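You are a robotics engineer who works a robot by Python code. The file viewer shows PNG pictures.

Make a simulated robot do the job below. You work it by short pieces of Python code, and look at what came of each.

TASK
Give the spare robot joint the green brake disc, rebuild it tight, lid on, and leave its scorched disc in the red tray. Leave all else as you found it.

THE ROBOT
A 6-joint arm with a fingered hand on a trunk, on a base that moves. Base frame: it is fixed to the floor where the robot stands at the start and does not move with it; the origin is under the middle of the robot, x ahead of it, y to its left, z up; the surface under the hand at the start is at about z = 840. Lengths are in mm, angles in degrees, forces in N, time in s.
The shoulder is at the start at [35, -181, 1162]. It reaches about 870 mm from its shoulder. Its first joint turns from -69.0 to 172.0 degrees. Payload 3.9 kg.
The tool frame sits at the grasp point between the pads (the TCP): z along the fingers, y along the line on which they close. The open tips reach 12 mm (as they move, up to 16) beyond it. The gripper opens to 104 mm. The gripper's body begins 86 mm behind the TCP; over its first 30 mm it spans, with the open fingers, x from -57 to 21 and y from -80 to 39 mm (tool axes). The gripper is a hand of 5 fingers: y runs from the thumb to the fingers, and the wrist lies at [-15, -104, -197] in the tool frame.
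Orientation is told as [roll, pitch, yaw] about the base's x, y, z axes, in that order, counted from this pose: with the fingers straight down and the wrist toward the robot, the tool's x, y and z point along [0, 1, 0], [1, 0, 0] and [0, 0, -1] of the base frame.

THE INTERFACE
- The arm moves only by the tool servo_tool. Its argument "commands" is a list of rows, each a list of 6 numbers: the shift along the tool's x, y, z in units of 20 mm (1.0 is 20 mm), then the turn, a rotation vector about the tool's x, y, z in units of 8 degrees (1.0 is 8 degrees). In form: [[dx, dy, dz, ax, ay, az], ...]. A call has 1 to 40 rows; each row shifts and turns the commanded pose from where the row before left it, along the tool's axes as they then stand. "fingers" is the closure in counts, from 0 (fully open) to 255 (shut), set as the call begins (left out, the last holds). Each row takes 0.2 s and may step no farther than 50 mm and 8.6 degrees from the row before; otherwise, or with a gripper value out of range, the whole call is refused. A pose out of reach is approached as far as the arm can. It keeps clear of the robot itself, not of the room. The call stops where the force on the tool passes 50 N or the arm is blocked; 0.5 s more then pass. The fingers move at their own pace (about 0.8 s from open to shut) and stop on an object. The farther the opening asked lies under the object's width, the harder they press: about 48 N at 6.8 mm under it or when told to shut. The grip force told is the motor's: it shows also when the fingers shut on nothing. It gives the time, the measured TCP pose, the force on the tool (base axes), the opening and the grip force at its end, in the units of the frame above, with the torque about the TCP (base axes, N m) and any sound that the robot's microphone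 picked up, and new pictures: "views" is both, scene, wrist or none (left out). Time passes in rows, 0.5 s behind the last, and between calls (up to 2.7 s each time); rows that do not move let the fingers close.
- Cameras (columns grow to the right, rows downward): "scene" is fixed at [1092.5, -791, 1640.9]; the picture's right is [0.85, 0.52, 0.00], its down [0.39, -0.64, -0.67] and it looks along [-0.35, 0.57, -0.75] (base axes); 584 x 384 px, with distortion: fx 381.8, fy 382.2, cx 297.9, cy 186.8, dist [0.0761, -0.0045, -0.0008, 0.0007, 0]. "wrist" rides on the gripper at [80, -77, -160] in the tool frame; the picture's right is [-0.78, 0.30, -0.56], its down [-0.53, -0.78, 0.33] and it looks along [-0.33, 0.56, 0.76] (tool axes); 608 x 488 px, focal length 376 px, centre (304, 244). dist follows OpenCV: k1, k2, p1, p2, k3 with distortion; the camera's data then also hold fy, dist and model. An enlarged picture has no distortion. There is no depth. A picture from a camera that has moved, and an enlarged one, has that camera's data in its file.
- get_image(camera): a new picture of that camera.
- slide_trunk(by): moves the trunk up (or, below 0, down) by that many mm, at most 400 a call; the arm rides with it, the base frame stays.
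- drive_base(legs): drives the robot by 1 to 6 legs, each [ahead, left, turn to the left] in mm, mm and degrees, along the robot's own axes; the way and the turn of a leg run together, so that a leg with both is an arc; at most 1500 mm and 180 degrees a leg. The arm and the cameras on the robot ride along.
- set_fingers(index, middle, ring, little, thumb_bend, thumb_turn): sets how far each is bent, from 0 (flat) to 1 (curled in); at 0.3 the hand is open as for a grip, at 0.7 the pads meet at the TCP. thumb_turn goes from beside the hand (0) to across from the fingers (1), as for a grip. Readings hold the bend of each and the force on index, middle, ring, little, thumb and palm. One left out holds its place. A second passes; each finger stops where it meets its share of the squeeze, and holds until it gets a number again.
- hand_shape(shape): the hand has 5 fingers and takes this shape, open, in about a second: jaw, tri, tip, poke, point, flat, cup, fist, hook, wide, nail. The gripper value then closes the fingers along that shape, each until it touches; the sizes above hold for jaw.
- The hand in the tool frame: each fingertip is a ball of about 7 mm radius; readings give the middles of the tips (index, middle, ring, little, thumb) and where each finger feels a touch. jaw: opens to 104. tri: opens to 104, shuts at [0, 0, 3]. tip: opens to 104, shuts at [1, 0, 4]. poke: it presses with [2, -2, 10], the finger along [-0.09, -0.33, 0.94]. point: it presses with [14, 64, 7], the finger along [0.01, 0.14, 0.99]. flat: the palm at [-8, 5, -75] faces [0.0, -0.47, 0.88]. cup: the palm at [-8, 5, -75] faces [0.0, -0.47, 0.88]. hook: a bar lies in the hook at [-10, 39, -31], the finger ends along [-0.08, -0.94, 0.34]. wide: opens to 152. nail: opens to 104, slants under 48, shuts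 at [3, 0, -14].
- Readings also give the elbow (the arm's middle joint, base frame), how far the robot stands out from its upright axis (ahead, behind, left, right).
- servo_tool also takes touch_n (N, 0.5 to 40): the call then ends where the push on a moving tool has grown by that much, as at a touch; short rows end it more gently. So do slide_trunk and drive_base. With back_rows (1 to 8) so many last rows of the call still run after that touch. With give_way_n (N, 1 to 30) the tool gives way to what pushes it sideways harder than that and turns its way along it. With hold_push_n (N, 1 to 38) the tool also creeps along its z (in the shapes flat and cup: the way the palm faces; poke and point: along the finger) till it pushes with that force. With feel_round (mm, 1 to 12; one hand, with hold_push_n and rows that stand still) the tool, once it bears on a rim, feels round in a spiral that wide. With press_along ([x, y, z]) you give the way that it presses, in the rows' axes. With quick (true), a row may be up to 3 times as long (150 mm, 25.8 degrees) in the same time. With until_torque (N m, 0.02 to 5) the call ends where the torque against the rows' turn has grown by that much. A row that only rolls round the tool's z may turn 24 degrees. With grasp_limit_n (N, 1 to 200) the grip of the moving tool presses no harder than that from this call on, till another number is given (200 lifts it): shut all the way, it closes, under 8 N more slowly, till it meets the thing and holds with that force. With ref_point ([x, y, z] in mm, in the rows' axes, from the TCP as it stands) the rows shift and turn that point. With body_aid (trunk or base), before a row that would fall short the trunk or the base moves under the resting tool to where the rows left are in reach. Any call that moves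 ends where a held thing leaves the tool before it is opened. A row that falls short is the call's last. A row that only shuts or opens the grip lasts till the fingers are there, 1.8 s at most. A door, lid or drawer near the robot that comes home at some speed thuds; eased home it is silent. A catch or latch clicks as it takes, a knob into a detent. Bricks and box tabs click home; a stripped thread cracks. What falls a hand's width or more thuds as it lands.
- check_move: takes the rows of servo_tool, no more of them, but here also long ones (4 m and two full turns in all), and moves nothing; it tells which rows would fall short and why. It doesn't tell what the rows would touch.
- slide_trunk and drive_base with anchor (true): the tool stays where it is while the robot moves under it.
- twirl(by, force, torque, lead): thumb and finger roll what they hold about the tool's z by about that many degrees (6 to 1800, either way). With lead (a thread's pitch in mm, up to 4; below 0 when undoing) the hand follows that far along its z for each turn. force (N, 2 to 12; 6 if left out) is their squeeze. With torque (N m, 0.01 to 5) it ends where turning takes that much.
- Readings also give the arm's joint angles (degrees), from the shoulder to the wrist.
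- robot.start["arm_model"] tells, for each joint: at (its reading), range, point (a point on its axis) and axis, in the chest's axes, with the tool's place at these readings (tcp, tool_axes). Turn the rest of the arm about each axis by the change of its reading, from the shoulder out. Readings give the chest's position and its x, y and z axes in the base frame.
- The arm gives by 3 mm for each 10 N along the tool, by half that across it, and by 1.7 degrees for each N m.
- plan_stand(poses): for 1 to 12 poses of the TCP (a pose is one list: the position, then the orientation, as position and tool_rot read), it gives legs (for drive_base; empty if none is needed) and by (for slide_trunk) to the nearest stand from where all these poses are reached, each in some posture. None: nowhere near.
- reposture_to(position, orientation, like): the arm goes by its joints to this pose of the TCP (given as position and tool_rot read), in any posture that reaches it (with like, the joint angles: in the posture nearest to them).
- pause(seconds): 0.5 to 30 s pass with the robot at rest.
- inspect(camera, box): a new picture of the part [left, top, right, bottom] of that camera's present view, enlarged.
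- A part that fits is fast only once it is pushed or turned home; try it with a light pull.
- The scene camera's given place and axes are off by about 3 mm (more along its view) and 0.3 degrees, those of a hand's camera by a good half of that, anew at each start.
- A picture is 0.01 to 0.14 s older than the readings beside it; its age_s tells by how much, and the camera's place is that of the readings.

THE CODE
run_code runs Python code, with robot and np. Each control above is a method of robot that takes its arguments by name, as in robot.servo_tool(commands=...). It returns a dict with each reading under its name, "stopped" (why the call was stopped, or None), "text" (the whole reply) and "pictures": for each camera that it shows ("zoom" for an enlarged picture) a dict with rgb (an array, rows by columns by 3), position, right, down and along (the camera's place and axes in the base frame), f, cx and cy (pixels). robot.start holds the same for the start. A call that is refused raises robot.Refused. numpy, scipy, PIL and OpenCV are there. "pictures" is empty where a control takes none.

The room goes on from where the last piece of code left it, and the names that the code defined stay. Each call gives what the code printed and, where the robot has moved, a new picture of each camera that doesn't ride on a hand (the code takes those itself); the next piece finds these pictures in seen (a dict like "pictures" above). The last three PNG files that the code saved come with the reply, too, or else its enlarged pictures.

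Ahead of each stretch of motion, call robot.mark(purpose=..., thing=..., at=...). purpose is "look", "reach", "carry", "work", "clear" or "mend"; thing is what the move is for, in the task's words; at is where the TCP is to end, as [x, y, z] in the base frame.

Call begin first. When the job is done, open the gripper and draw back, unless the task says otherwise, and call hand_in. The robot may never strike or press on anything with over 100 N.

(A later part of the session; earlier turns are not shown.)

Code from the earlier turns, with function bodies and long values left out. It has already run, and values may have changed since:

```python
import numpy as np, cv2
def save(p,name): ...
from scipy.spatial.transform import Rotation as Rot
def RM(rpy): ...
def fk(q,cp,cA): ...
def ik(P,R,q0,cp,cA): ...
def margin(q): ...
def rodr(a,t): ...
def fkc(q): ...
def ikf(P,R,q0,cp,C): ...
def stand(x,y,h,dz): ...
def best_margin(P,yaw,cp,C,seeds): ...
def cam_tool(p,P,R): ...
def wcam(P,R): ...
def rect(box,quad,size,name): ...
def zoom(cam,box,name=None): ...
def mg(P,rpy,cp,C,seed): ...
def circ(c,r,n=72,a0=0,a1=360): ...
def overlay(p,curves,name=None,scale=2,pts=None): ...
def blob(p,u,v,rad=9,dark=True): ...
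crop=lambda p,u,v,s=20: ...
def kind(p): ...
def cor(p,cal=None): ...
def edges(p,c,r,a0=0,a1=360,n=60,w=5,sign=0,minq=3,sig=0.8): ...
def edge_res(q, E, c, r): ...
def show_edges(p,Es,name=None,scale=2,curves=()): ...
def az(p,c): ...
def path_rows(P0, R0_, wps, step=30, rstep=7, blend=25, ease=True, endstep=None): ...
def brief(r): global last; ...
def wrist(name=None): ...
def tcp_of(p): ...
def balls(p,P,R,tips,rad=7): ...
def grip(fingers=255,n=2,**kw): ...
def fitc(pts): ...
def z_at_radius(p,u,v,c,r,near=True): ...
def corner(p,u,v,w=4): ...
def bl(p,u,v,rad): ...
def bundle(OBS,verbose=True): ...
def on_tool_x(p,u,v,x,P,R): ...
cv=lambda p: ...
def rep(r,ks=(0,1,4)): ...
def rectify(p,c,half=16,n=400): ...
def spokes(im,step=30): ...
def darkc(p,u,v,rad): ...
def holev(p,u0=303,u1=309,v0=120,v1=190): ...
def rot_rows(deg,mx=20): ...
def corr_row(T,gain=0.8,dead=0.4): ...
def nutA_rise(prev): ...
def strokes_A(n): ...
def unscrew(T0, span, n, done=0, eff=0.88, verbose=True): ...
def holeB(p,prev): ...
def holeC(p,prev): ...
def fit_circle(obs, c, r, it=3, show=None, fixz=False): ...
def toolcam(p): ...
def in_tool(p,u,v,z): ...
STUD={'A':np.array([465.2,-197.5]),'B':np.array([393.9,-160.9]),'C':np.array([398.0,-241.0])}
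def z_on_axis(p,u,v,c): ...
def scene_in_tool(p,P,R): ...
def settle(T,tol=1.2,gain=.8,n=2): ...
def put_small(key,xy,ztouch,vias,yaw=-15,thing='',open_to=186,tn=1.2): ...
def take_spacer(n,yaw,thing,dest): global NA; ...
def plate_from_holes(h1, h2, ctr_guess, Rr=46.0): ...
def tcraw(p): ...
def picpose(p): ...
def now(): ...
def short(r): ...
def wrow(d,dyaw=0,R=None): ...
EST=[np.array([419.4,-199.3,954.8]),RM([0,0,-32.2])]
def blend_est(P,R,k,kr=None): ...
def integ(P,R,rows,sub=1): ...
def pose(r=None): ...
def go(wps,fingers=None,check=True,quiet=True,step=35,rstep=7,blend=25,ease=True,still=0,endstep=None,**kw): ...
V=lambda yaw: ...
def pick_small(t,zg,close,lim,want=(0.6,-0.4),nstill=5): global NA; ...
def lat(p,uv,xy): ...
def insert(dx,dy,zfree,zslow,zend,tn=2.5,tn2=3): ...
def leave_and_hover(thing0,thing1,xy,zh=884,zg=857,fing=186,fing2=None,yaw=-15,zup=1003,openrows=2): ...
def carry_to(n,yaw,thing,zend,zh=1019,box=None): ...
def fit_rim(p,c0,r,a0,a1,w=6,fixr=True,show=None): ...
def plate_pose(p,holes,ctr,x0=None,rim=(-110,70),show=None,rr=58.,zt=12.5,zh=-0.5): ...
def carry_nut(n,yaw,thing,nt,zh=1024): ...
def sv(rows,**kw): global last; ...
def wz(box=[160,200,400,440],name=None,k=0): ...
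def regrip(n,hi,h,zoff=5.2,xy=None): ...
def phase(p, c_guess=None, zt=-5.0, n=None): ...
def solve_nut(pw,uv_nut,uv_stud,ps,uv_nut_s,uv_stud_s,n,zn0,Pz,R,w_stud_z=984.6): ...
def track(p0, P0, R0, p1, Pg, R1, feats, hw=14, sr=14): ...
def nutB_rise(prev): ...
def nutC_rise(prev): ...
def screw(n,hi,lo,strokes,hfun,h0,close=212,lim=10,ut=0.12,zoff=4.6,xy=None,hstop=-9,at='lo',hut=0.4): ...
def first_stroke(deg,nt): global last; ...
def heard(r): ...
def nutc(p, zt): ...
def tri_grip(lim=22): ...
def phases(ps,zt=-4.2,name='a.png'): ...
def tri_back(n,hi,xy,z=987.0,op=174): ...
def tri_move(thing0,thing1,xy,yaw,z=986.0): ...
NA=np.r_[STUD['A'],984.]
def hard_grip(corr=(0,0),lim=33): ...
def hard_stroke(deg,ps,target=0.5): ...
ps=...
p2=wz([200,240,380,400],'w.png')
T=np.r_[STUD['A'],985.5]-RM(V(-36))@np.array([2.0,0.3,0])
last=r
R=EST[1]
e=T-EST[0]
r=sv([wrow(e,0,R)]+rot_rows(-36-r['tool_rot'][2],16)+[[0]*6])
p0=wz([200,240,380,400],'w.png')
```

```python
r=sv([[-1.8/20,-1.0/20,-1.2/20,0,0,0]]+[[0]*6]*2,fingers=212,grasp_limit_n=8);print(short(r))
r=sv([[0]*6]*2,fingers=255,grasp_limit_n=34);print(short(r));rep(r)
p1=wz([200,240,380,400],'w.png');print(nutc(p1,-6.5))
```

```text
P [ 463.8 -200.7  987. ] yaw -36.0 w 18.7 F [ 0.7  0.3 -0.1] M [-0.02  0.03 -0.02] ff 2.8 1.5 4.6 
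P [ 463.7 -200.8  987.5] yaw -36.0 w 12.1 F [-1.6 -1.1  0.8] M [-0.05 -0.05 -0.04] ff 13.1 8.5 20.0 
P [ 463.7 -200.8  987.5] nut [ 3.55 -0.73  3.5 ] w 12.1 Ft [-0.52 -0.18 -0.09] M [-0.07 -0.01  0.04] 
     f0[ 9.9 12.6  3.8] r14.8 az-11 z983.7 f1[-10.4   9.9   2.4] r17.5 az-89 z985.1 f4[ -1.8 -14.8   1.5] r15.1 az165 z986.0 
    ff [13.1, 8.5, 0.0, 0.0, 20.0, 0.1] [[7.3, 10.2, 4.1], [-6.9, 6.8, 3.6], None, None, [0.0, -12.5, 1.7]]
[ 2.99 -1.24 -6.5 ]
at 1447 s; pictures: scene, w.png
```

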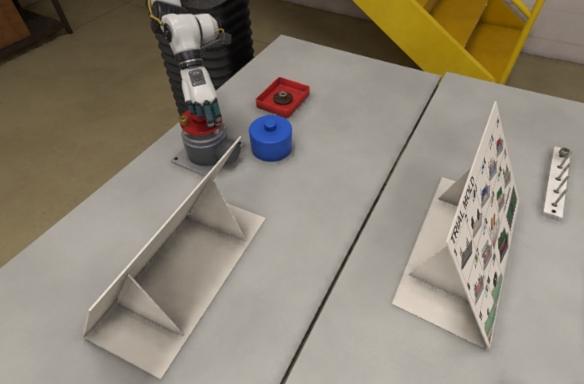

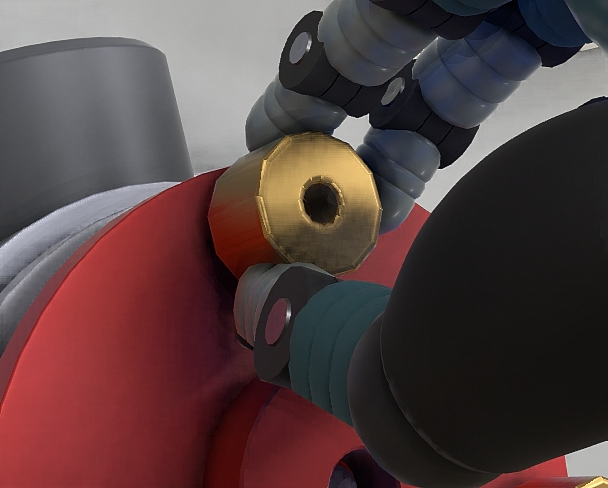

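```python
def turn(deg,rp,ut,mx=10):
    global last
    P,R=pose();rp=np.array([rp[0],rp[1],0.]);y0=last['tool_rot'][2]
    r=robot.servo_tool(commands=rot_rows(deg,mx),until_torque=float(ut),ref_point=[float(a) for a in rp]);last=r
    d=deg if not r['stopped'] else r['tool_rot'][2]-y0
    R2=R@Rot.from_euler('z',-d,degrees=True).as_matrix();EST[0]=P+R@rp-R2@rp;EST[1]=R2
    print(short(r),heard(r));return r
ps=[p1]
r=turn(-30,(2.8,-0.6),0.5);rep(r);ps.append(wz([200,240,380,400]))
if not r['stopped'] and np.linalg.norm(r['ft_force'])<12 and r['finger forces'][4]>15 and r['moment'][2]<0.46:
    r=turn(-23,(2.8,-0.6),max(0.08,0.52-r['moment'][2]),8);rep(r);ps.append(wz([200,240,380,400]))
save(ps[-1],'w.png');phases(ps,-5)
```

```text
P [ 458.1 -206.4  984.9] yaw -66.2 w 8.1 F [ -1.5 -10.9   0. ] M [-0.03 -0.06 -0.11] ff 15.2 0.0 0.1  
P [ 458.1 -206.4  984.9] nut [10.08 -5.29  0.9 ] w 8.1 Ft [-5.77  9.37  0.07] M [-0.05  0.04  0.11] 
     f0[9.7 8.2 3. ] r13.5 az-68 z982.0 f1[-5.9  6.7  0.4] r20.0 az-119 z984.5 f4[-3.8  3.  -5.2] r16.2 az-126 z990.1 
    ff [15.2, 0.0, 0.1, 0.1, 0.1, 0.0] [[10.1, 5.7, 2.4], None, None, None, None]
at 1448 s; pictures: scene, w.png, a.png
```

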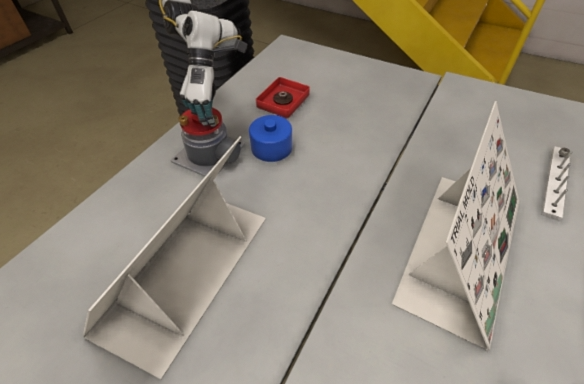

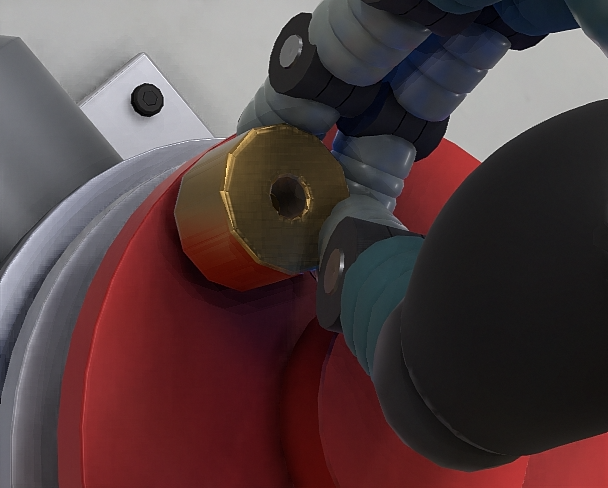

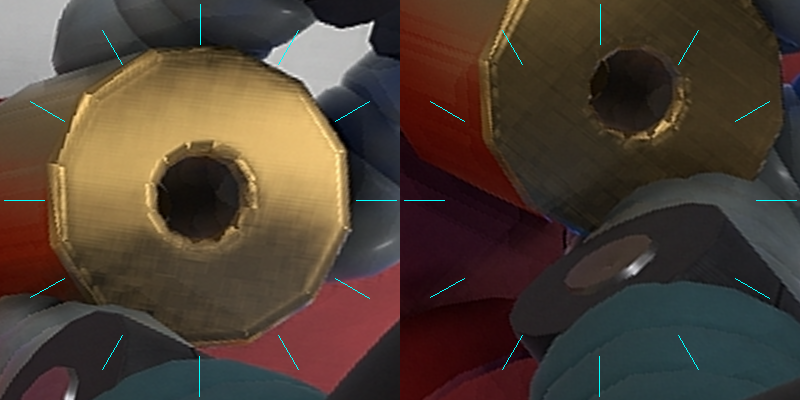

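```python
print(EST[0])
robot.mark(purpose='mend',thing='first brass nut',at=[465.2,-197.6,986])
R=EST[1];e=np.array([457.6,-206.6,985.5])-EST[0]
r=sv([wrow(e*0.6,0,R),wrow(e*0.4+[0,0,3],0,R),wrow([0,0,10],0,R),wrow([0,0,11],0,R)]);print(short(r),EST[0])
r=go([([465.0,-197.6,1010],V(-36))],fingers=174,ease=False,still=1)
r=go([([465.0,-197.6,986.0],None)],step=5,ease=False,touch_n=2.5,still=1)
p0=wz([200,240,380,400],'w.png');print(picpose(p0)[0],'nut',nutc(p0,-6.2));rep(r);phases([p1,p0],-5.5)
```

```text
[ 461.32 -198.97  986.69]
P [ 458.3 -206.4 1007.1] yaw -66.4 w 0.0 F [-0.1 -0.1 -0.4] M [-0.01  0.01 -0.02] ff 0.1 0.0 0.1 stopped in row 4: the held thing left the tool; the commande [ 457.67 -206.58 1007.28]
P [ 464.8 -196.4 1008.7] yaw -36.1 w 31.2 F [0.2 1.  0.1] M [0.   0.01 0.01] ff 0.0 0.0 0.0  | est [ 464.98 -197.48 1009.87]
P [ 465.5 -195.1  985.1] yaw -36.2 w 31.2 F [-0.3 -0.6  0. ] M [0.   0.   0.03] ff 0.0 0.1 0.0  | est [ 465.05 -197.35  985.91]
[ 466.38 -195.75  984.22] nut [-2.93  0.92 -6.2 ]
P [ 465.5 -195.1  985.1] nut [-2.12  1.17  1.1 ] w 31.2 Ft [-0.66  0.11 -0.  ] M [ 0.    0.   -0.03] 
     f0[ 9.3 23.   4.2] r24.7 az-9 z981.1 f1[-9.2 23.4  3.6] r23.4 az-54 z981.7 f4[  0.5 -25.    2.9] r26.3 az138 z982.0 
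    ff [0.0, 0.1, 0.0, 0.1, 0.0, 0.0] None
at 1452 s; pictures: scene, w.png, a.png
```

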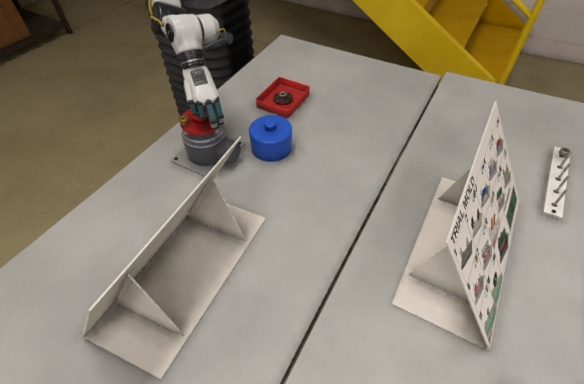

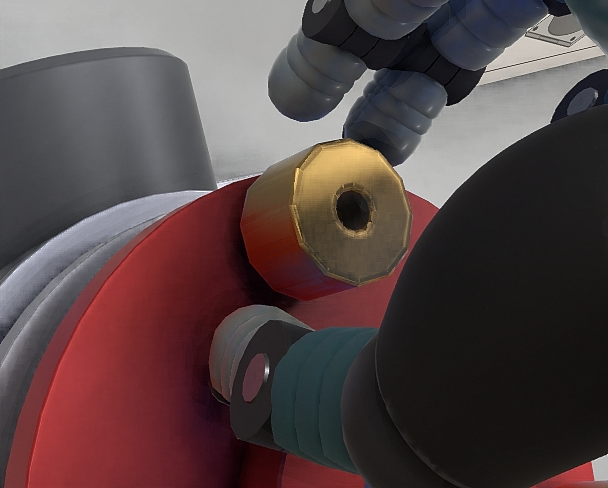

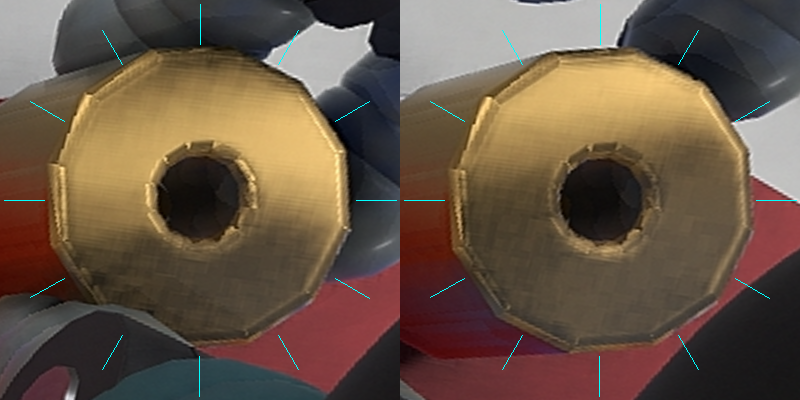

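```python
robot.mark(purpose='work',thing='first brass nut',at=[465.2,-197.6,986])
r=sv([[-0.9/20,0.2/20,0,0,0,0]]+[[0]*6]*2,fingers=212,grasp_limit_n=8);print(short(r))
r=sv([[0]*6]*2,fingers=255,grasp_limit_n=34);print(short(r));rep(r)
p1=wz([200,240,380,400],'w.png');print(nutc(p1,-6.2),picpose(p1)[0],EST[0])
```

```text
P [ 465.9 -197.8  985. ] yaw -36.2 w 20.2 F [-2.   1.4  0.4] M [-0.01 -0.01  0.  ] ff 2.5 1.7 7.1 
P [ 467.3 -192.4  984.5] yaw -35.9 w 15.3 F [-0.4  6.2 -0.8] M [-0.01  0.03  0.12] ff 12.2 17.0 28.5 
P [ 467.3 -192.4  984.5] nut [-5.37  1.29  0.46] w 15.3 Ft [ 1.35 -3.79 -0.34] M [ 0.02 -0.03 -0.12] 
     f0[ 8.3 11.3  2.6] r17.0 az18 z982.0 f1[-12.4  14.    3.3] r14.5 az-65 z981.1 f4[  4.6 -11.7   2.4] r16.4 az107 z982.1 
    ff [12.2, 17.0, 0.0, 0.0, 28.5, 0.0] [[3.8, 9.1, 2.3], [-11.6, 10.8, 3.1], None, None, [2.8, -8.5, 2.3]]
[-5.72  1.48 -6.2 ] [ 467.77 -193.69  983.49] [ 465.05 -197.58  985.69]
at 1455 s; pictures: scene, w.png
```

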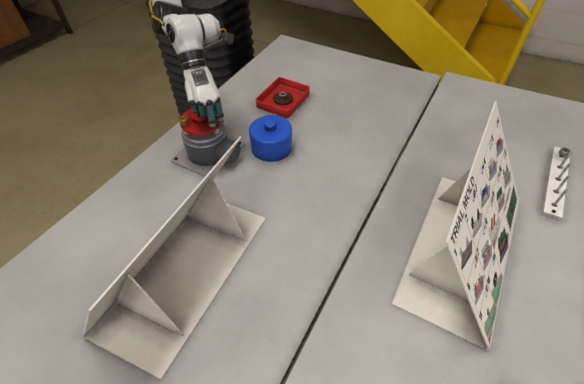

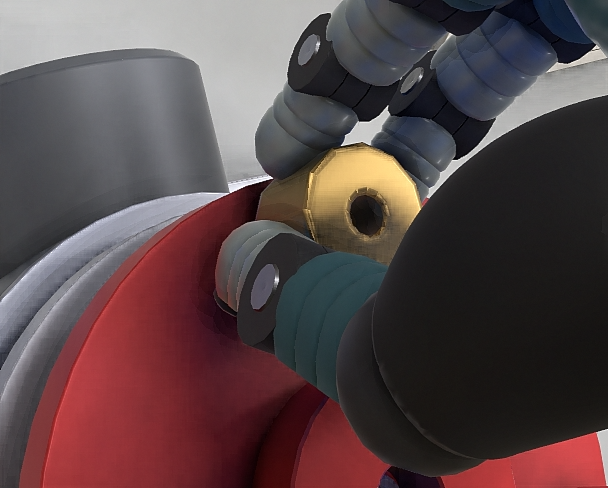

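```python
def turn2(deg,dx,ut,n):
    global last
    P,R=pose();y0=last['tool_rot'][2];rows=[[dx/n/20,0,0,0,0,-deg/n/8]]*n
    r=robot.servo_tool(commands=rows,until_torque=float(ut));last=r
    tr=integ(P,R,rows,10);k=len(tr)-1 if not r['stopped'] else int(np.clip(round((r['tool_rot'][2]-y0)/deg*(len(tr)-1)),0,len(tr)-1))
    EST[0],EST[1]=tr[k];print(short(r),heard(r),EST[0]);rep(r)
    d=np.array(r['position'])[:2]-NA[:2];F=r['ft_force'];print('   torque on nut axis %.2f'%(r['moment'][2]+(d[0]*F[1]-d[1]*F[0])/1000));return r
ps=[p1]
r=turn2(-20,-4.0,0.38,3);ps.append(wz([200,240,380,400]))
save(ps[-1],'w.png');phases([p0]+ps,-7)
```

```text
P [ 467.6 -193.2  983.8] yaw -55.7 w 13.7 F [ 9.9 12.2  0.3] M [-0.11 -0.07  0.14] ff 17.5 22.4 30.8   [ 462.35 -200.51  985.68]
P [ 467.6 -193.2  983.8] nut [-4.4   2.2  -0.26] w 13.7 Ft [15.06 -4.5  -0.09] M [-0.13 -0.   -0.14] 
     f0[9.5 9.  2.7] r15.5 az8 z981.2 f1[-9.6 18.1  4.3] r16.7 az-74 z979.4 f4[  0.2 -13.    2.1] r15.9 az107 z981.7 
    ff [17.5, 22.4, 0.0, 0.1, 30.8, 0.0] [[5.0, 8.0, 2.0], [-8.3, 14.4, 4.4], None, None, [-1.1, -7.9, 1.7]]
   torque on nut axis 0.13
at 1456 s; pictures: scene, w.png, a.png
```

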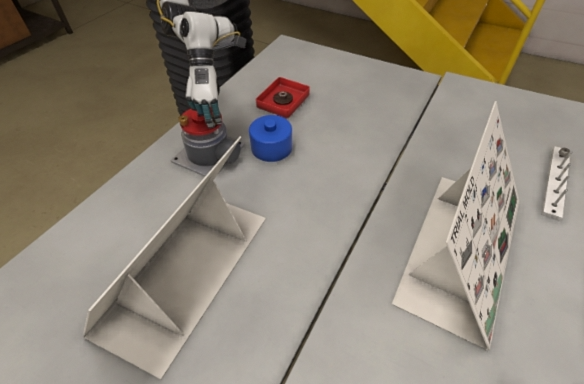

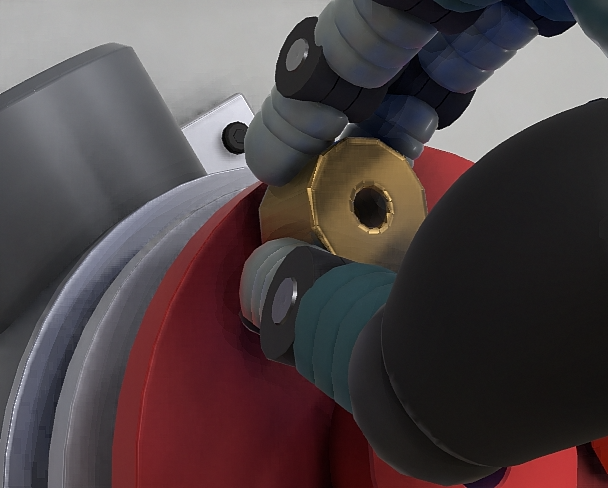

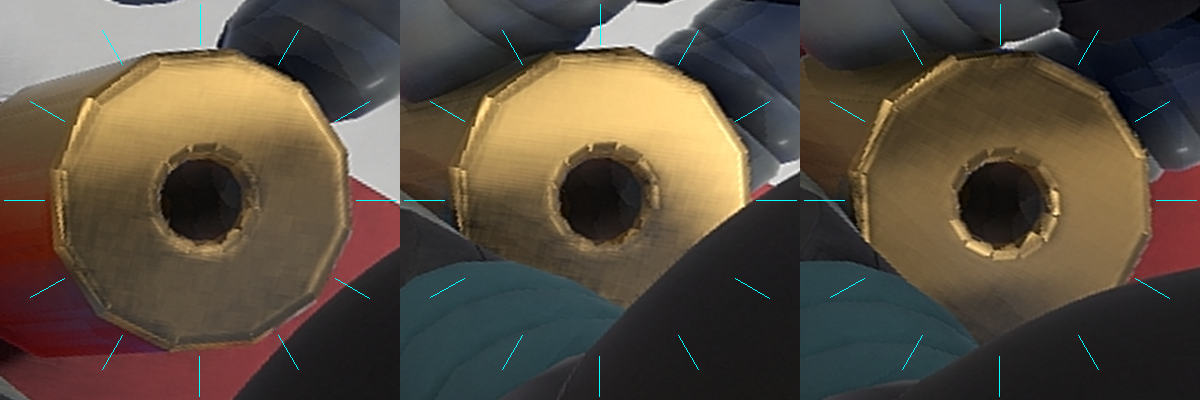

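```python
r=turn2(-18,-0.5,0.38,2);ps=[ps[-1],wz([200,240,380,400])]
if not r['stopped'] and np.linalg.norm(r['ft_force'])<26 and r['finger forces'][4]>15 and r['moment'][2]<0.46:
    r=turn2(-16,-0.5,max(0.08,0.52-r['moment'][2]),3);ps.append(wz([200,240,380,400]))
save(ps[-1],'w.png');phases(ps,-7)
```

```text
P [ 471.1 -193.1  985.3] yaw -73.1 w 12.9 F [16.  11.1  0.3] M [-0.05 -0.08  0.19] ff 27.0 22.0 30.2   [ 461.92 -200.75  985.67]
P [ 471.1 -193.1  985.3] nut [-6.95  2.5   1.15] w 12.9 Ft [18.54 -5.97  0.09] M [-0.07  0.06 -0.19] 
     f0[7.7 5.6 1.4] r15.0 az5 z984.0 f1[-6.2 19.1  3.9] r16.6 az-70 z981.2 f4[ -5.5 -13.3   1.7] r15.9 az102 z983.6 
    ff [27.0, 22.0, 0.0, 0.1, 30.2, 0.1] [[5.3, 7.6, 0.9], [-5.8, 14.8, 4.1], None, None, [-4.7, -7.9, 0.6]]
   torque on nut axis 0.19
P [ 474.4 -194.6  983.8] yaw -89.2 w 11.5 F [19.8 10.2  0.1] M [-0.06 -0.07  0.22] ff 17.6 21.4 29.7   [ 461.43 -200.84  985.67]
P [ 474.4 -194.6  983.8] nut [-9.24  2.77 -0.33] w 11.5 Ft [19.94 -9.92  0.2 ] M [-0.06  0.07 -0.22] 
     f0[8.4 3.2 0. ] r17.6 az-1 z983.9 f1[-2.6 18.5  4.2] r17.1 az-66 z979.5 f4[ -8.7 -11.9   0.5] r14.7 az89 z983.2 
    ff [17.6, 21.4, 0.1, 0.0, 29.7, 0.0] [[5.2, 3.6, 0.5], [-3.8, 15.4, 4.2], None, None, [-7.5, -8.4, 1.6]]
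   torque on nut axis 0.26
at 1458 s; pictures: scene, w.png, a.png
```

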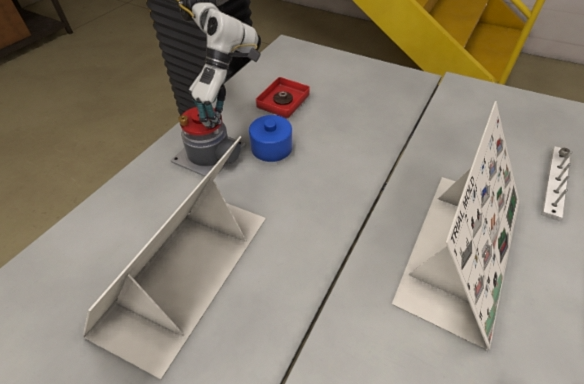

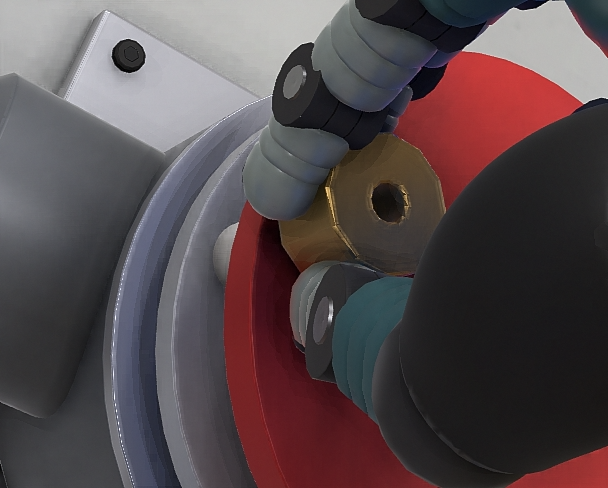

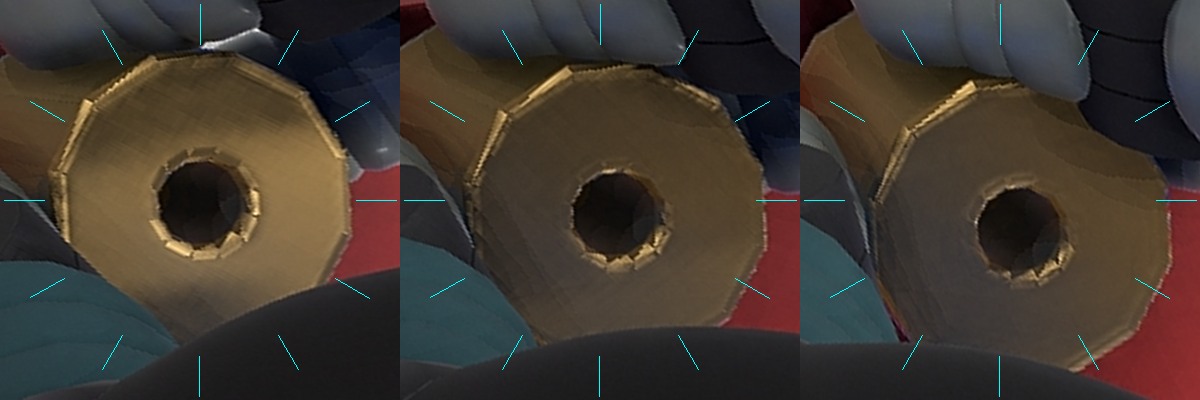

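```python
R=EST[1];e=np.array([465.0,-197.8,986.2])-EST[0]
r=sv([wrow(e,8,R),[0,0,0,0,0,-1],[0]*6],fingers=174);print(short(r),EST[0])
R=EST[1];yest=np.degrees(np.arctan2(R[1,1],R[0,1]))
e=np.array([464.5,-198.2,986.4])-EST[0]
r=sv([wrow(e,0,R)]+rot_rows(-35-yest,14)+[[0]*6]);print(short(r),EST[0])
p0=wz([200,240,380,400],'w.png');print(picpose(p0)[0],'nut',nutc(p0,picpose(p0)[0][2]/2+r['position'][2]/2-992.0));phases([p0],-6)
```

```text
P [ 465.2 -198.2  987.4] yaw -74.3 w 35.1 F [-0.3 -0.6 -0.6] M [ 0.03 -0.03  0.  ] ff 0.0 0.0 0.1  [ 465.02 -197.84  986.32]
P [ 465.7 -198.4  986.9] yaw -35.1 w 32.5 F [ 0.4 -0.2  0.9] M [ 0.   -0.01  0.03] ff 0.0 0.0 0.1  [ 464.62 -198.22  986.45]
[ 466.82 -196.89  984.6 ] nut [-0.2  -0.38 -6.25]
at 1461 s; pictures: scene, w.png, a.png
```

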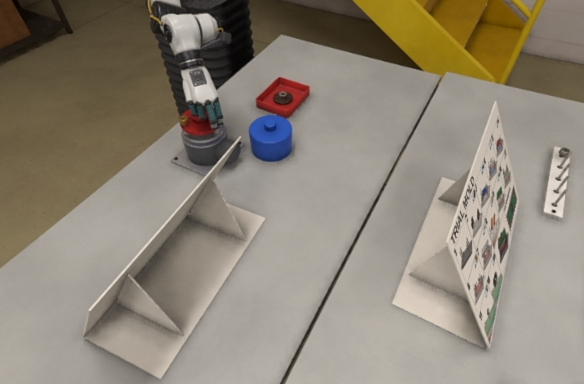

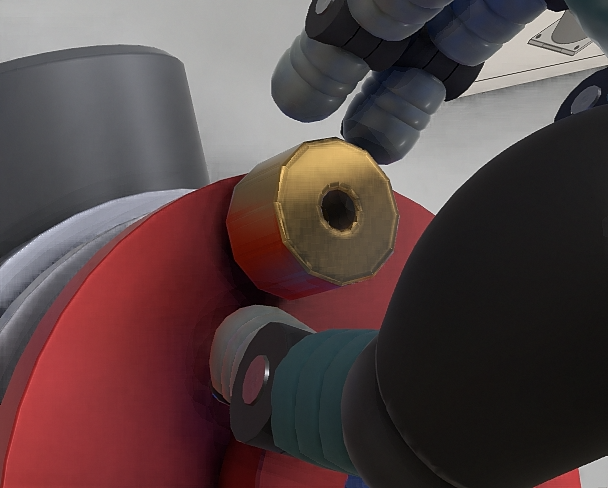

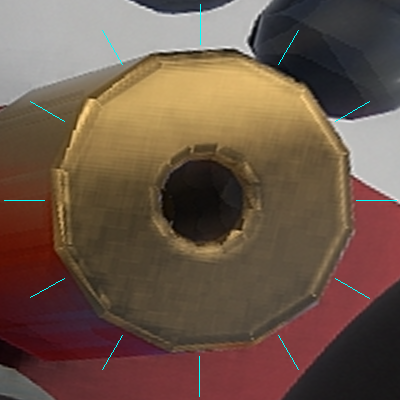

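```python
def power_stroke(deg,n,dx=-1.5,lim=32,ut=0.5,still=2):
    global last
    r=sv([[0]*6]*3,fingers=212,grasp_limit_n=8);print(short(r))
    if r['finger forces'][4]<1.5 or np.linalg.norm(r['ft_force'])>8: return r
    P,R=pose();y0=last['tool_rot'][2];rows=[[0]*6]*still+[[dx/n/20,0,0,0,0,-deg/n/8]]*n
    r=robot.servo_tool(commands=rows,until_torque=float(ut),fingers=255,grasp_limit_n=lim);last=r
    tr=integ(P,R,rows[still:],10);k=len(tr)-1 if not r['stopped'] else int(np.clip(round((r['tool_rot'][2]-y0)/deg*(len(tr)-1)),0,len(tr)-1))
    EST[0],EST[1]=tr[k];print(short(r),heard(r),EST[0]);rep(r)
    d=np.array(r['position'])[:2]-NA[:2];F=r['ft_force'];print('   torque on nut axis %.2f'%(r['moment'][2]+(d[0]*F[1]-d[1]*F[0])/1000));return r
r=power_stroke(-55,5)
p2=wz([200,240,380,400],'w.png');phases([p0,p2],-6)
```

```text
P [ 465.1 -197.9  985. ] yaw -35.1 w 20.0 F [-1.8  0.9 -0.7] M [0.03 0.   0.02] ff 3.6 1.6 7.3 
P [ 469.4 -195.7  985.3] yaw -89.4 w 13.1 F [8.9 6.3 0.5] M [-0.01 -0.03  0.48] ff 36.6 16.3 33.5   [ 463.46 -198.97  986.3 ]
P [ 469.4 -195.7  985.3] nut [-4.24  1.76  1.23] w 13.1 Ft [ 8.97 -6.21 -0.35] M [-0.    0.03 -0.48] 
     f0[ 7.9 11.4  2.5] r15.5 az-38 z982.9 f1[-13.  15.   3.] r15.9 az-123 z982.1 f4[ -7.3 -13.3   2.2] r15.4 az102 z983.0 
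    ff [36.6, 16.3, 0.0, 0.0, 33.5, 0.0] [[4.7, 9.7, 2.6], [-11.3, 11.7, 2.5], None, None, [-6.0, -9.4, 1.0]]
   torque on nut axis 0.49
at 1465 s; pictures: scene, w.png, a.png
```

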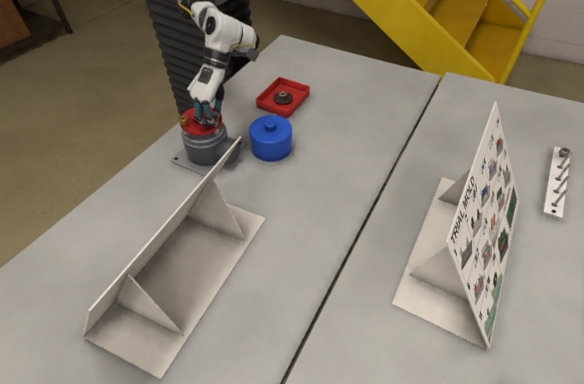

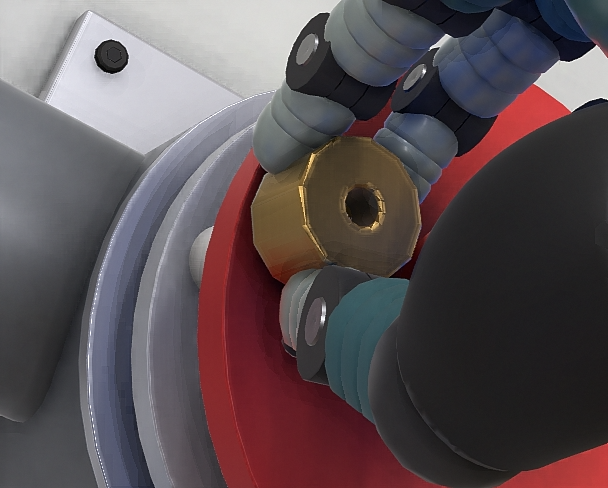

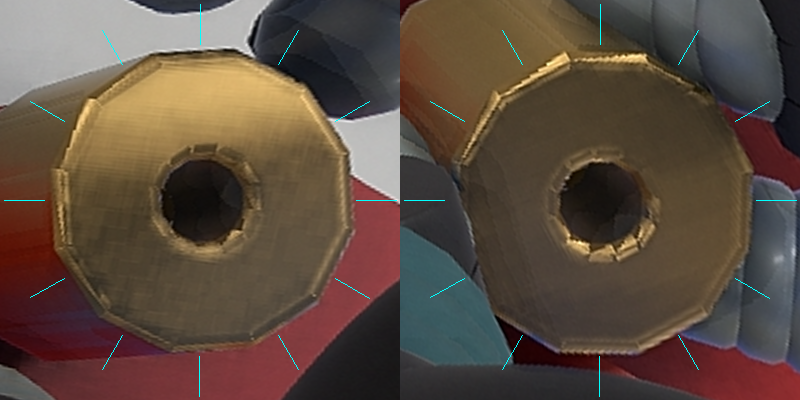

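```python
def tri_move(thing0,thing1,xy0,xy,yaw,z=986.3):
    R=EST[1]
    robot.mark(purpose='clear',thing=thing0,at=[float(xy0[0]),float(xy0[1]),1012])
    sv([wrow(np.r_[xy0,EST[0][2]]-EST[0],8,R),[0,0,0,0,0,-1],[0]*6],fingers=174)
    P,R=pose()
    robot.mark(purpose='reach',thing=thing1,at=[float(xy[0]),float(xy[1]),z])
    go([([P[0],P[1],1018],None),([xy[0],xy[1],1018],V(yaw)),([xy[0],xy[1],1005],None)],blend=10,step=25,rstep=8)
    r=go([([xy[0],xy[1],z],None)],step=5,ease=False,touch_n=2.5,still=1)
    p=wz([200,240,380,400],'w.png');zz=(picpose(p)[0][2]+r['position'][2]+z)/3;print(picpose(p)[0],EST[0],'nut',nutc(p,zz-992.2));return p
TB=np.r_[STUD['B'],0]-RM(V(45))@np.array([0.7,0,0])
p0=tri_move('first brass nut','second brass nut',STUD['A'],TB[:2],45)
NA=np.r_[STUD['B'],984.];rep(last);phases([p0],-6)
```

```text
P [ 395.5 -161.6 1006.1] yaw 45.0 w 33.9 F [ 0.  -0.2 -0.4] M [0.02 0.01 0.02] ff 0.0 0.1 0.0  | est [ 394.51 -161.42 1005.11]
P [ 393.9 -160.1  984.7] yaw 44.7 w 33.9 F [-0.7 -0.4  0.2] M [-0.02  0.   -0.03] ff 0.1 0.0 0.0  | est [ 394.35 -161.27  986.14]
[ 392.74 -160.37  984.25] [ 394.35 -161.27  986.14] nut [-1.97 -1.12 -7.12]
P [ 393.9 -160.1  984.7] nut [-0.57 -0.56  0.7 ] w 33.9 Ft [ 0.21 -0.78 -0.2 ] M [ 0.01 -0.01  0.03] 
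     f0[ 8.4 23.8  4. ] r26.0 az65 z980.6 f1[-9.  24.3  4.3] r26.2 az26 z980.3 f4[  0.1 -23.9   3.4] r23.4 az-137 z981.4 
    ff [0.1, 0.0, 0.0, 0.1, 0.0, 0.1] None
at 1472 s; pictures: scene, w.png, a.png
```

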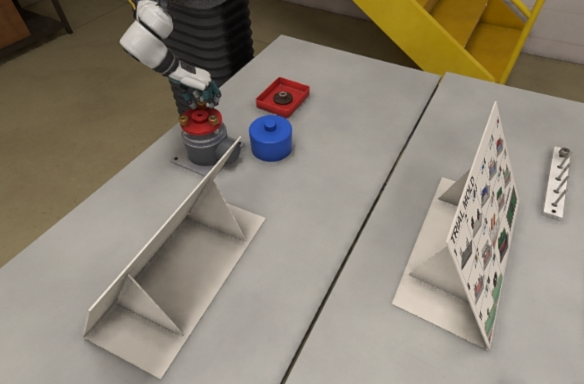

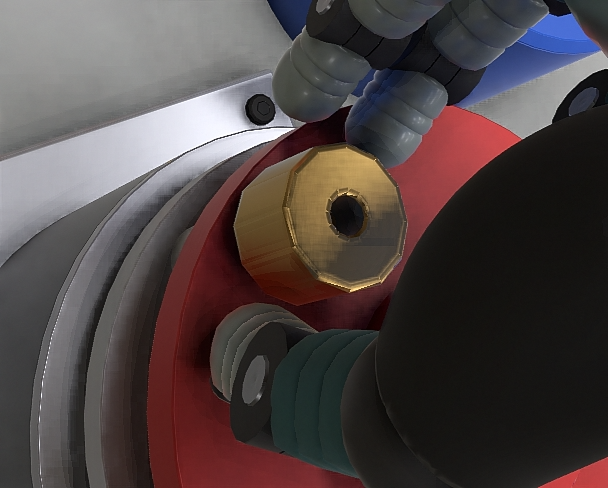

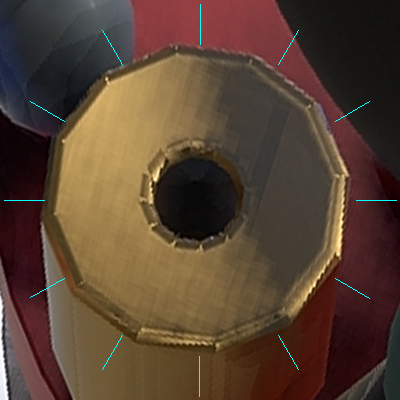

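```python
robot.mark(purpose='work',thing='second brass nut',at=[393.9,-160.9,986])
def power_stroke(deg,n,dx=-1.5,lim=32,ut=0.5,still=2,corr=(0,0,0)):
    global last
    r=sv([[corr[0]/20,corr[1]/20,corr[2]/20,0,0,0]]+[[0]*6]*2,fingers=212,grasp_limit_n=8);print(short(r))
    if r['finger forces'][4]<1.5 or np.linalg.norm(r['ft_force'])>8: return r
    p=wz([200,240,380,400]);c=nutc(p,r['position'][2]*.6+EST[0][2]*.4-992.2);print('   nut at light grip',c)
    if not -1.6<c[0]<2.0: print('   off centre, not squeezing');return r
    P,R=pose();y0=last['tool_rot'][2];rows=[[0]*6]*still+[[dx/n/20,0,0,0,0,-deg/n/8]]*n
    r=robot.servo_tool(commands=rows,until_torque=float(ut),fingers=255,grasp_limit_n=lim);last=r
    tr=integ(P,R,rows[still:],10);k=len(tr)-1 if not r['stopped'] else int(np.clip(round((r['tool_rot'][2]-y0)/deg*(len(tr)-1)),0,len(tr)-1))
    EST[0],EST[1]=tr[k];print(short(r),heard(r),EST[0]);rep(r)
    d=np.array(r['position'])[:2]-NA[:2];F=r['ft_force'];print('   torque on nut axis %.2f'%(r['moment'][2]+(d[0]*F[1]-d[1]*F[0])/1000));return r
r=power_stroke(-52,5,dx=-1,lim=29,corr=(-0.9,-0.5,-0.6))
p2=wz([200,240,380,400],'w.png');phases([p0,p2],-6)
```

```text
P [ 394.  -161.9  983.6] yaw 44.7 w 23.4 F [-1.5 -1.2  0.2] M [ 0.03 -0.01 -0.03] ff 1.8 1.6 5.0 
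   nut at light grip [ 0.26  0.21 -7.47]
P [ 393.8 -161.8  985.7] yaw -6.7 w 14.6 F [-3.4 -1.7  0.2] M [-0.19  0.19  0.2 ] ff 4.7 8.6 18.7   [ 394.96 -163.1   986.42]
P [ 393.8 -161.8  985.7] nut [ 0.9  -0.01  1.7 ] w 14.6 Ft [-2.08 -3.18 -0.22] M [ 0.17 -0.21 -0.2 ] 
     f0[ 9.8 12.7  2.9] r15.5 az28 z982.9 f1[-7.6 14.   3.5] r16.4 az-38 z982.3 f4[ -3.9 -13.    0.2] r13.9 az-166 z985.4 
    ff [4.7, 8.6, 0.0, 0.1, 18.7, 0.0] [[7.8, 9.8, 3.0], [-3.5, 11.0, 7.9], None, None, [-3.5, -10.2, 0.8]]
   torque on nut axis 0.20
at 1476 s; pictures: scene, w.png, a.png
```

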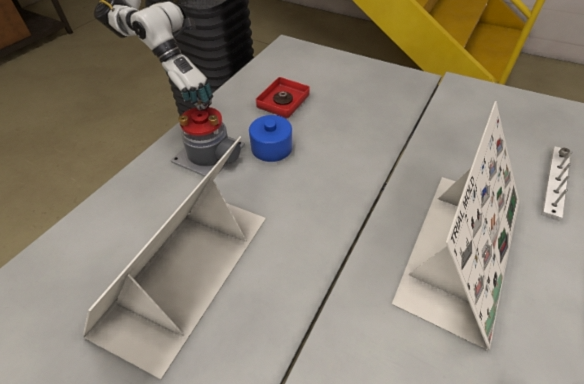

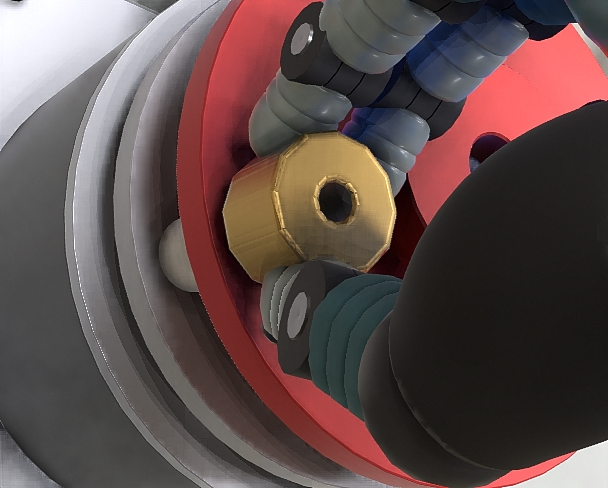

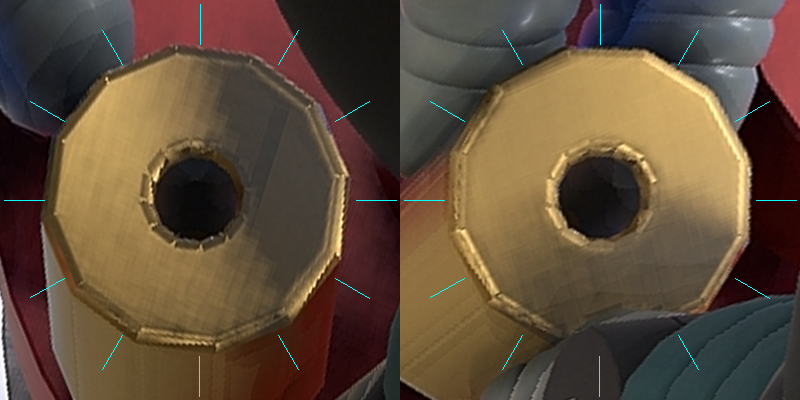

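```python
def swing_back(xy,hi,z=986.6,off=(0.7,0)):
    R=EST[1];yest=np.degrees(np.arctan2(R[1,1],R[0,1]))
    T=np.r_[xy,z]-RM(V(hi))@np.array([off[0],off[1],0]);e=T-EST[0]
    r=sv([wrow(e,12,R)]+rot_rows(hi-yest-12,14)+[[0]*6],fingers=174);print(short(r),EST[0])
    p=wz([200,240,380,400]);zz=(picpose(p)[0][2]+r['position'][2]+z)/3;c=nutc(p,zz-992.2);print('   nut',c);return p,c
p0,c=swing_back(STUD['B'],46)
corr=np.clip([(c[0]-0.3)*.5,c[1]*.4,0],-1.5,1.5);corr=np.where(np.abs(corr)<.35,0,corr)
r=power_stroke(-46,4,dx=-0.5,lim=32,corr=corr)
p3=wz([200,240,380,400],'w.png');phases([p2,p0,p3],-6)
```

```text
P [ 395.5 -160.1  987.9] yaw 46.0 w 33.6 F [ 0.  -0.2 -0.2] M [0.01 0.04 0.05] ff 0.1 0.0 0.0  [ 394.51 -161.26  986.73]
   nut [ 0.56 -2.28 -5.38]
P [ 393.6 -162.6  987.3] yaw 46.0 w 18.4 F [-0.8 -0.3 -0.4] M [-0.04 -0.01 -0.02] ff 2.6 1.3 4.5 
   nut at light grip [ 0.5  -0.31 -5.1 ]
P [ 390.2 -163.4  987.4] yaw -0.2 w 7.8 F [-8.8 -6.6  0.6] M [ 0.01 -0.09 -0.06] ff 12.7 11.6 25.4   [ 394.09 -162.41  986.79]
P [ 390.2 -163.4  987.4] nut [2.52 3.68 3.41] w 7.8 Ft [-6.63 -8.77 -0.62] M [-0.09  0.01  0.06] 
     f0[14.3  8.3  2.7] r12.7 az68 z984.7 f1[-13.1   8.3   1.8] r16.3 az-74 z985.7 f4[-4.1 -8.3  0.2] r13.7 az-151 z987.2 
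    ff [12.7, 11.6, 0.0, 0.1, 25.4, 0.0] [[13.4, 7.7, 5.2], [-9.8, 5.6, 9.2], None, None, [-4.0, -6.0, 0.1]]
   torque on nut axis -0.06
at 1482 s; pictures: scene, w.png, a.png
```

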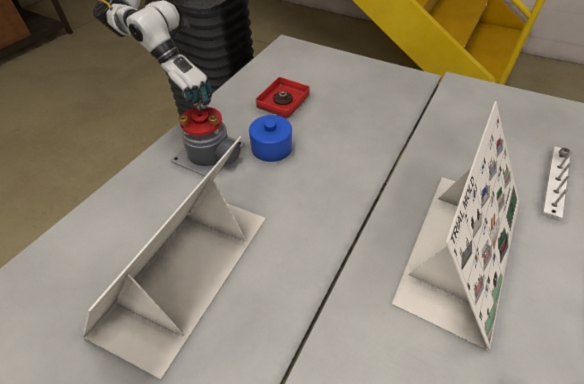

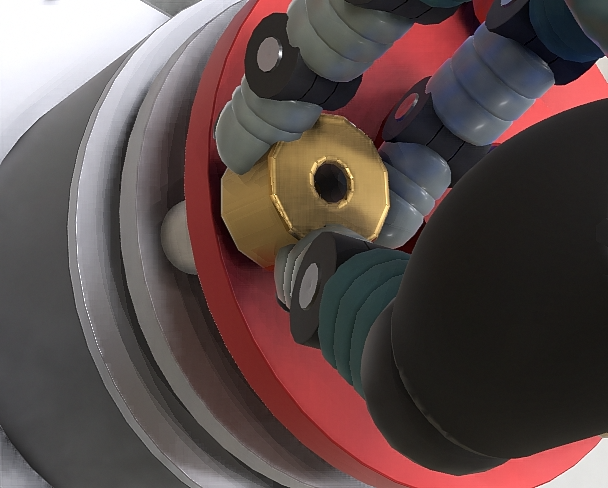

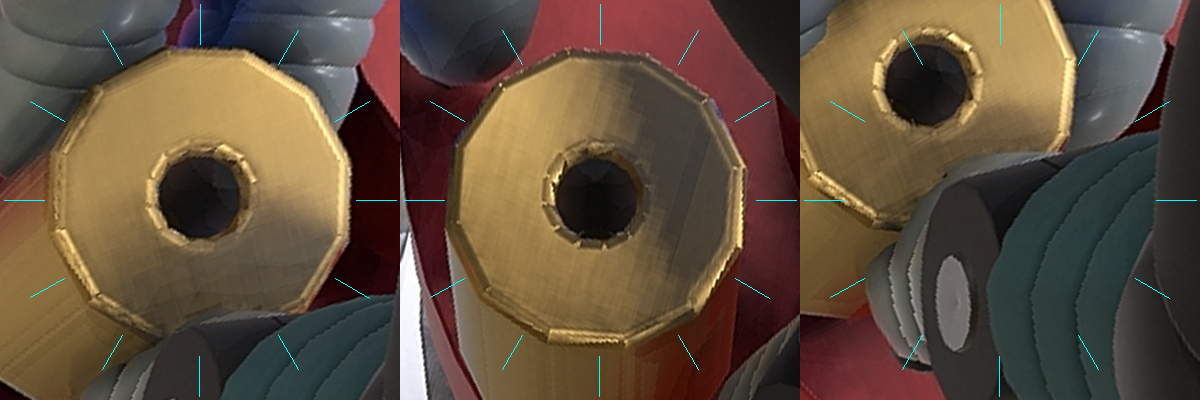

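```python
pprev=p0
p0,c=swing_back(STUD['B'],46,z=985.4,off=(0.3,-0.3))
save(p0,'w.png');phases([pprev,p0],-6);print('rise',nutB_rise(-0.2)[0]);rep(last)
```

```text
Traceback (most recent call last):
  File "code214", line 2, in <module>
    p0,c=swing_back(STUD['B'],46,z=985.4,off=(0.3,-0.3))
         ~~~~~~~~~~^^^^^^^^^^^^^^^^^^^^^^^^^^^^^^^^^^^^^
  File "code213", line 4, in swing_back
    r=sv([wrow(e,12,R)]+rot_rows(hi-yest-12,14)+[[0]*6],fingers=174);print(short(r),EST[0])
  File "code164", line 4, in sv
    last=robot.servo_tool(commands=[[float(a) for a in w] for w in rows],**kw)
Refused: row 1 steps farther than a row can; nothing moved
at 1482 s; pictures: scene
```

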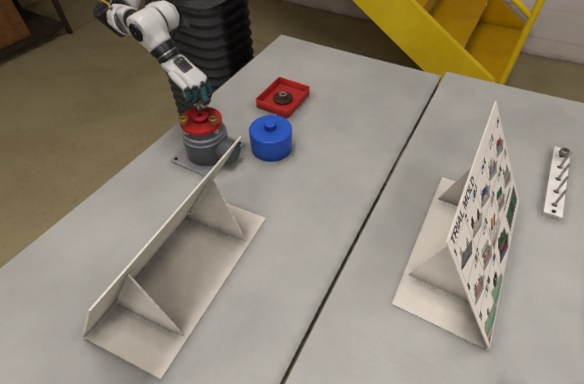

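```python
def swing_back(xy,hi,z=986.6,off=(0.7,0),wait=0):
    R=EST[1];yest=np.degrees(np.arctan2(R[1,1],R[0,1]))
    T=np.r_[xy,z]-RM(V(hi))@np.array([off[0],off[1],0]);e=T-EST[0]
    r=sv([[0]*6]*wait+[wrow(e,7,R)]+rot_rows(hi-yest-7,14)+[[0]*6],fingers=174);print(short(r),EST[0])
    p=wz([200,240,380,400]);zz=(picpose(p)[0][2]+r['position'][2]+z)/3;c=nutc(p,zz-992.2);print('   nut',c);return p,c
p0,c=swing_back(STUD['B'],46,z=985.4,off=(0.3,-0.3),wait=1)
save(p0,'w.png');phases([pprev,p0],-6);print('rise',nutB_rise(-0.2)[0]);rep(last)
```

```text
P [ 395.5 -160.4  983.9] yaw 46.1 w 34.5 F [ 0.1 -0.1 -0.4] M [0.01 0.02 0.05] ff 0.0 0.1 0.0  [ 394.44 -160.84  985.25]
   nut [ 0.23 -3.07 -8.02]
rise -0.14482493989772283
P [ 395.5 -160.4  983.9] nut [ 0.81 -1.47 -0.1 ] w 34.5 Ft [-0.14 -0.    0.4 ] M [ 0.01  0.02 -0.05] 
     f0[ 8.9 23.6  3.9] r26.3 az64 z980.0 f1[-8.9 23.7  4.2] r27.0 az25 z979.6 f4[  0.3 -25.1   2.7] r23.6 az-133 z981.2 
    ff [0.0, 0.1, 0.0, 0.0, 0.0, 0.0] None
at 1485 s; pictures: scene, w.png, a.png
```

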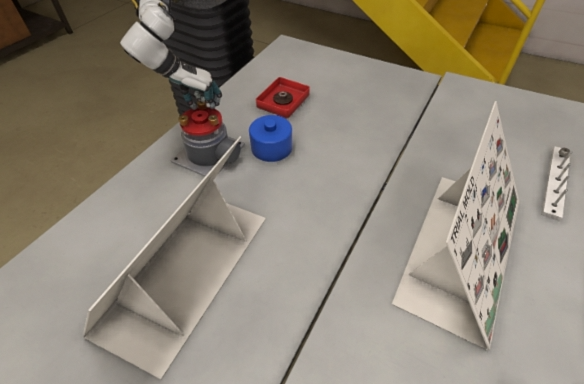

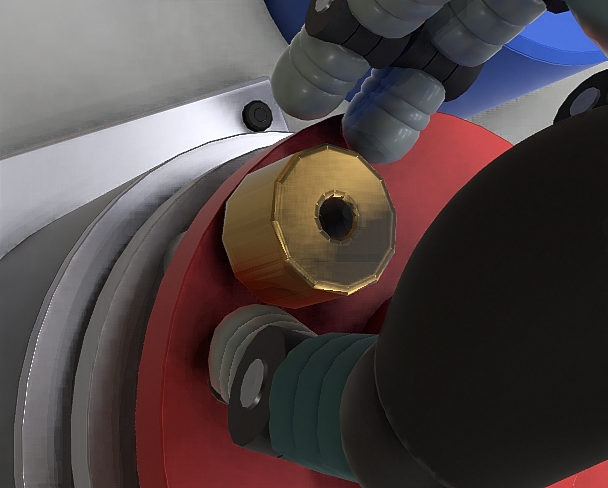

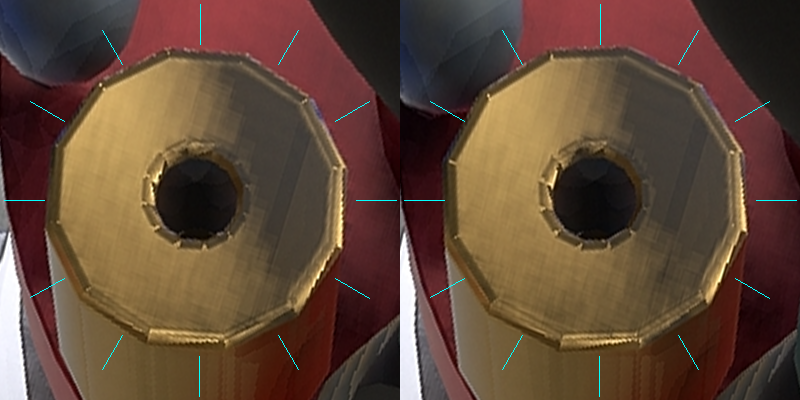

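```python
r=power_stroke(-48,4,dx=-0.5,lim=30,corr=(0,-1.2,-0.5),still=1)
p3=wz([200,240,380,400],'w.png');phases([p0,p3],-6.5)
```

```text
P [ 393.5 -162.   984.4] yaw 46.1 w 21.1 F [-0.4  0.6 -0.3] M [ 0.    0.   -0.01] ff 1.9 1.8 3.2 
   nut at light grip [-0.87  0.3  -7.31]
P [ 392.  -160.2  985.2] yaw -1.2 w 12.3 F [ 2.9 -0.5 -0.7] M [ 0.04 -0.07  0.11] ff 30.0 28.5 28.0   [ 393.83 -162.17  985.62]
P [ 392.  -160.2  985.2] nut [-0.66  1.91  1.21] w 12.3 Ft [-0.44  2.91  0.71] M [-0.07  0.04 -0.11] 
     f0[10.6 11.1  2.1] r14.5 az50 z983.2 f1[-4.4 15.9  4.4] r14.5 az-16 z980.9 f4[ -6.4 -13.7   1.5] r16.6 az-161 z983.6 
    ff [30.0, 28.5, 0.0, 0.1, 28.0, 0.0] [[8.2, 8.8, 3.3], [-3.6, 13.3, 4.1], None, None, [-4.8, -10.9, 2.3]]
   torque on nut axis 0.11
at 1488 s; pictures: scene, w.png, a.png
```

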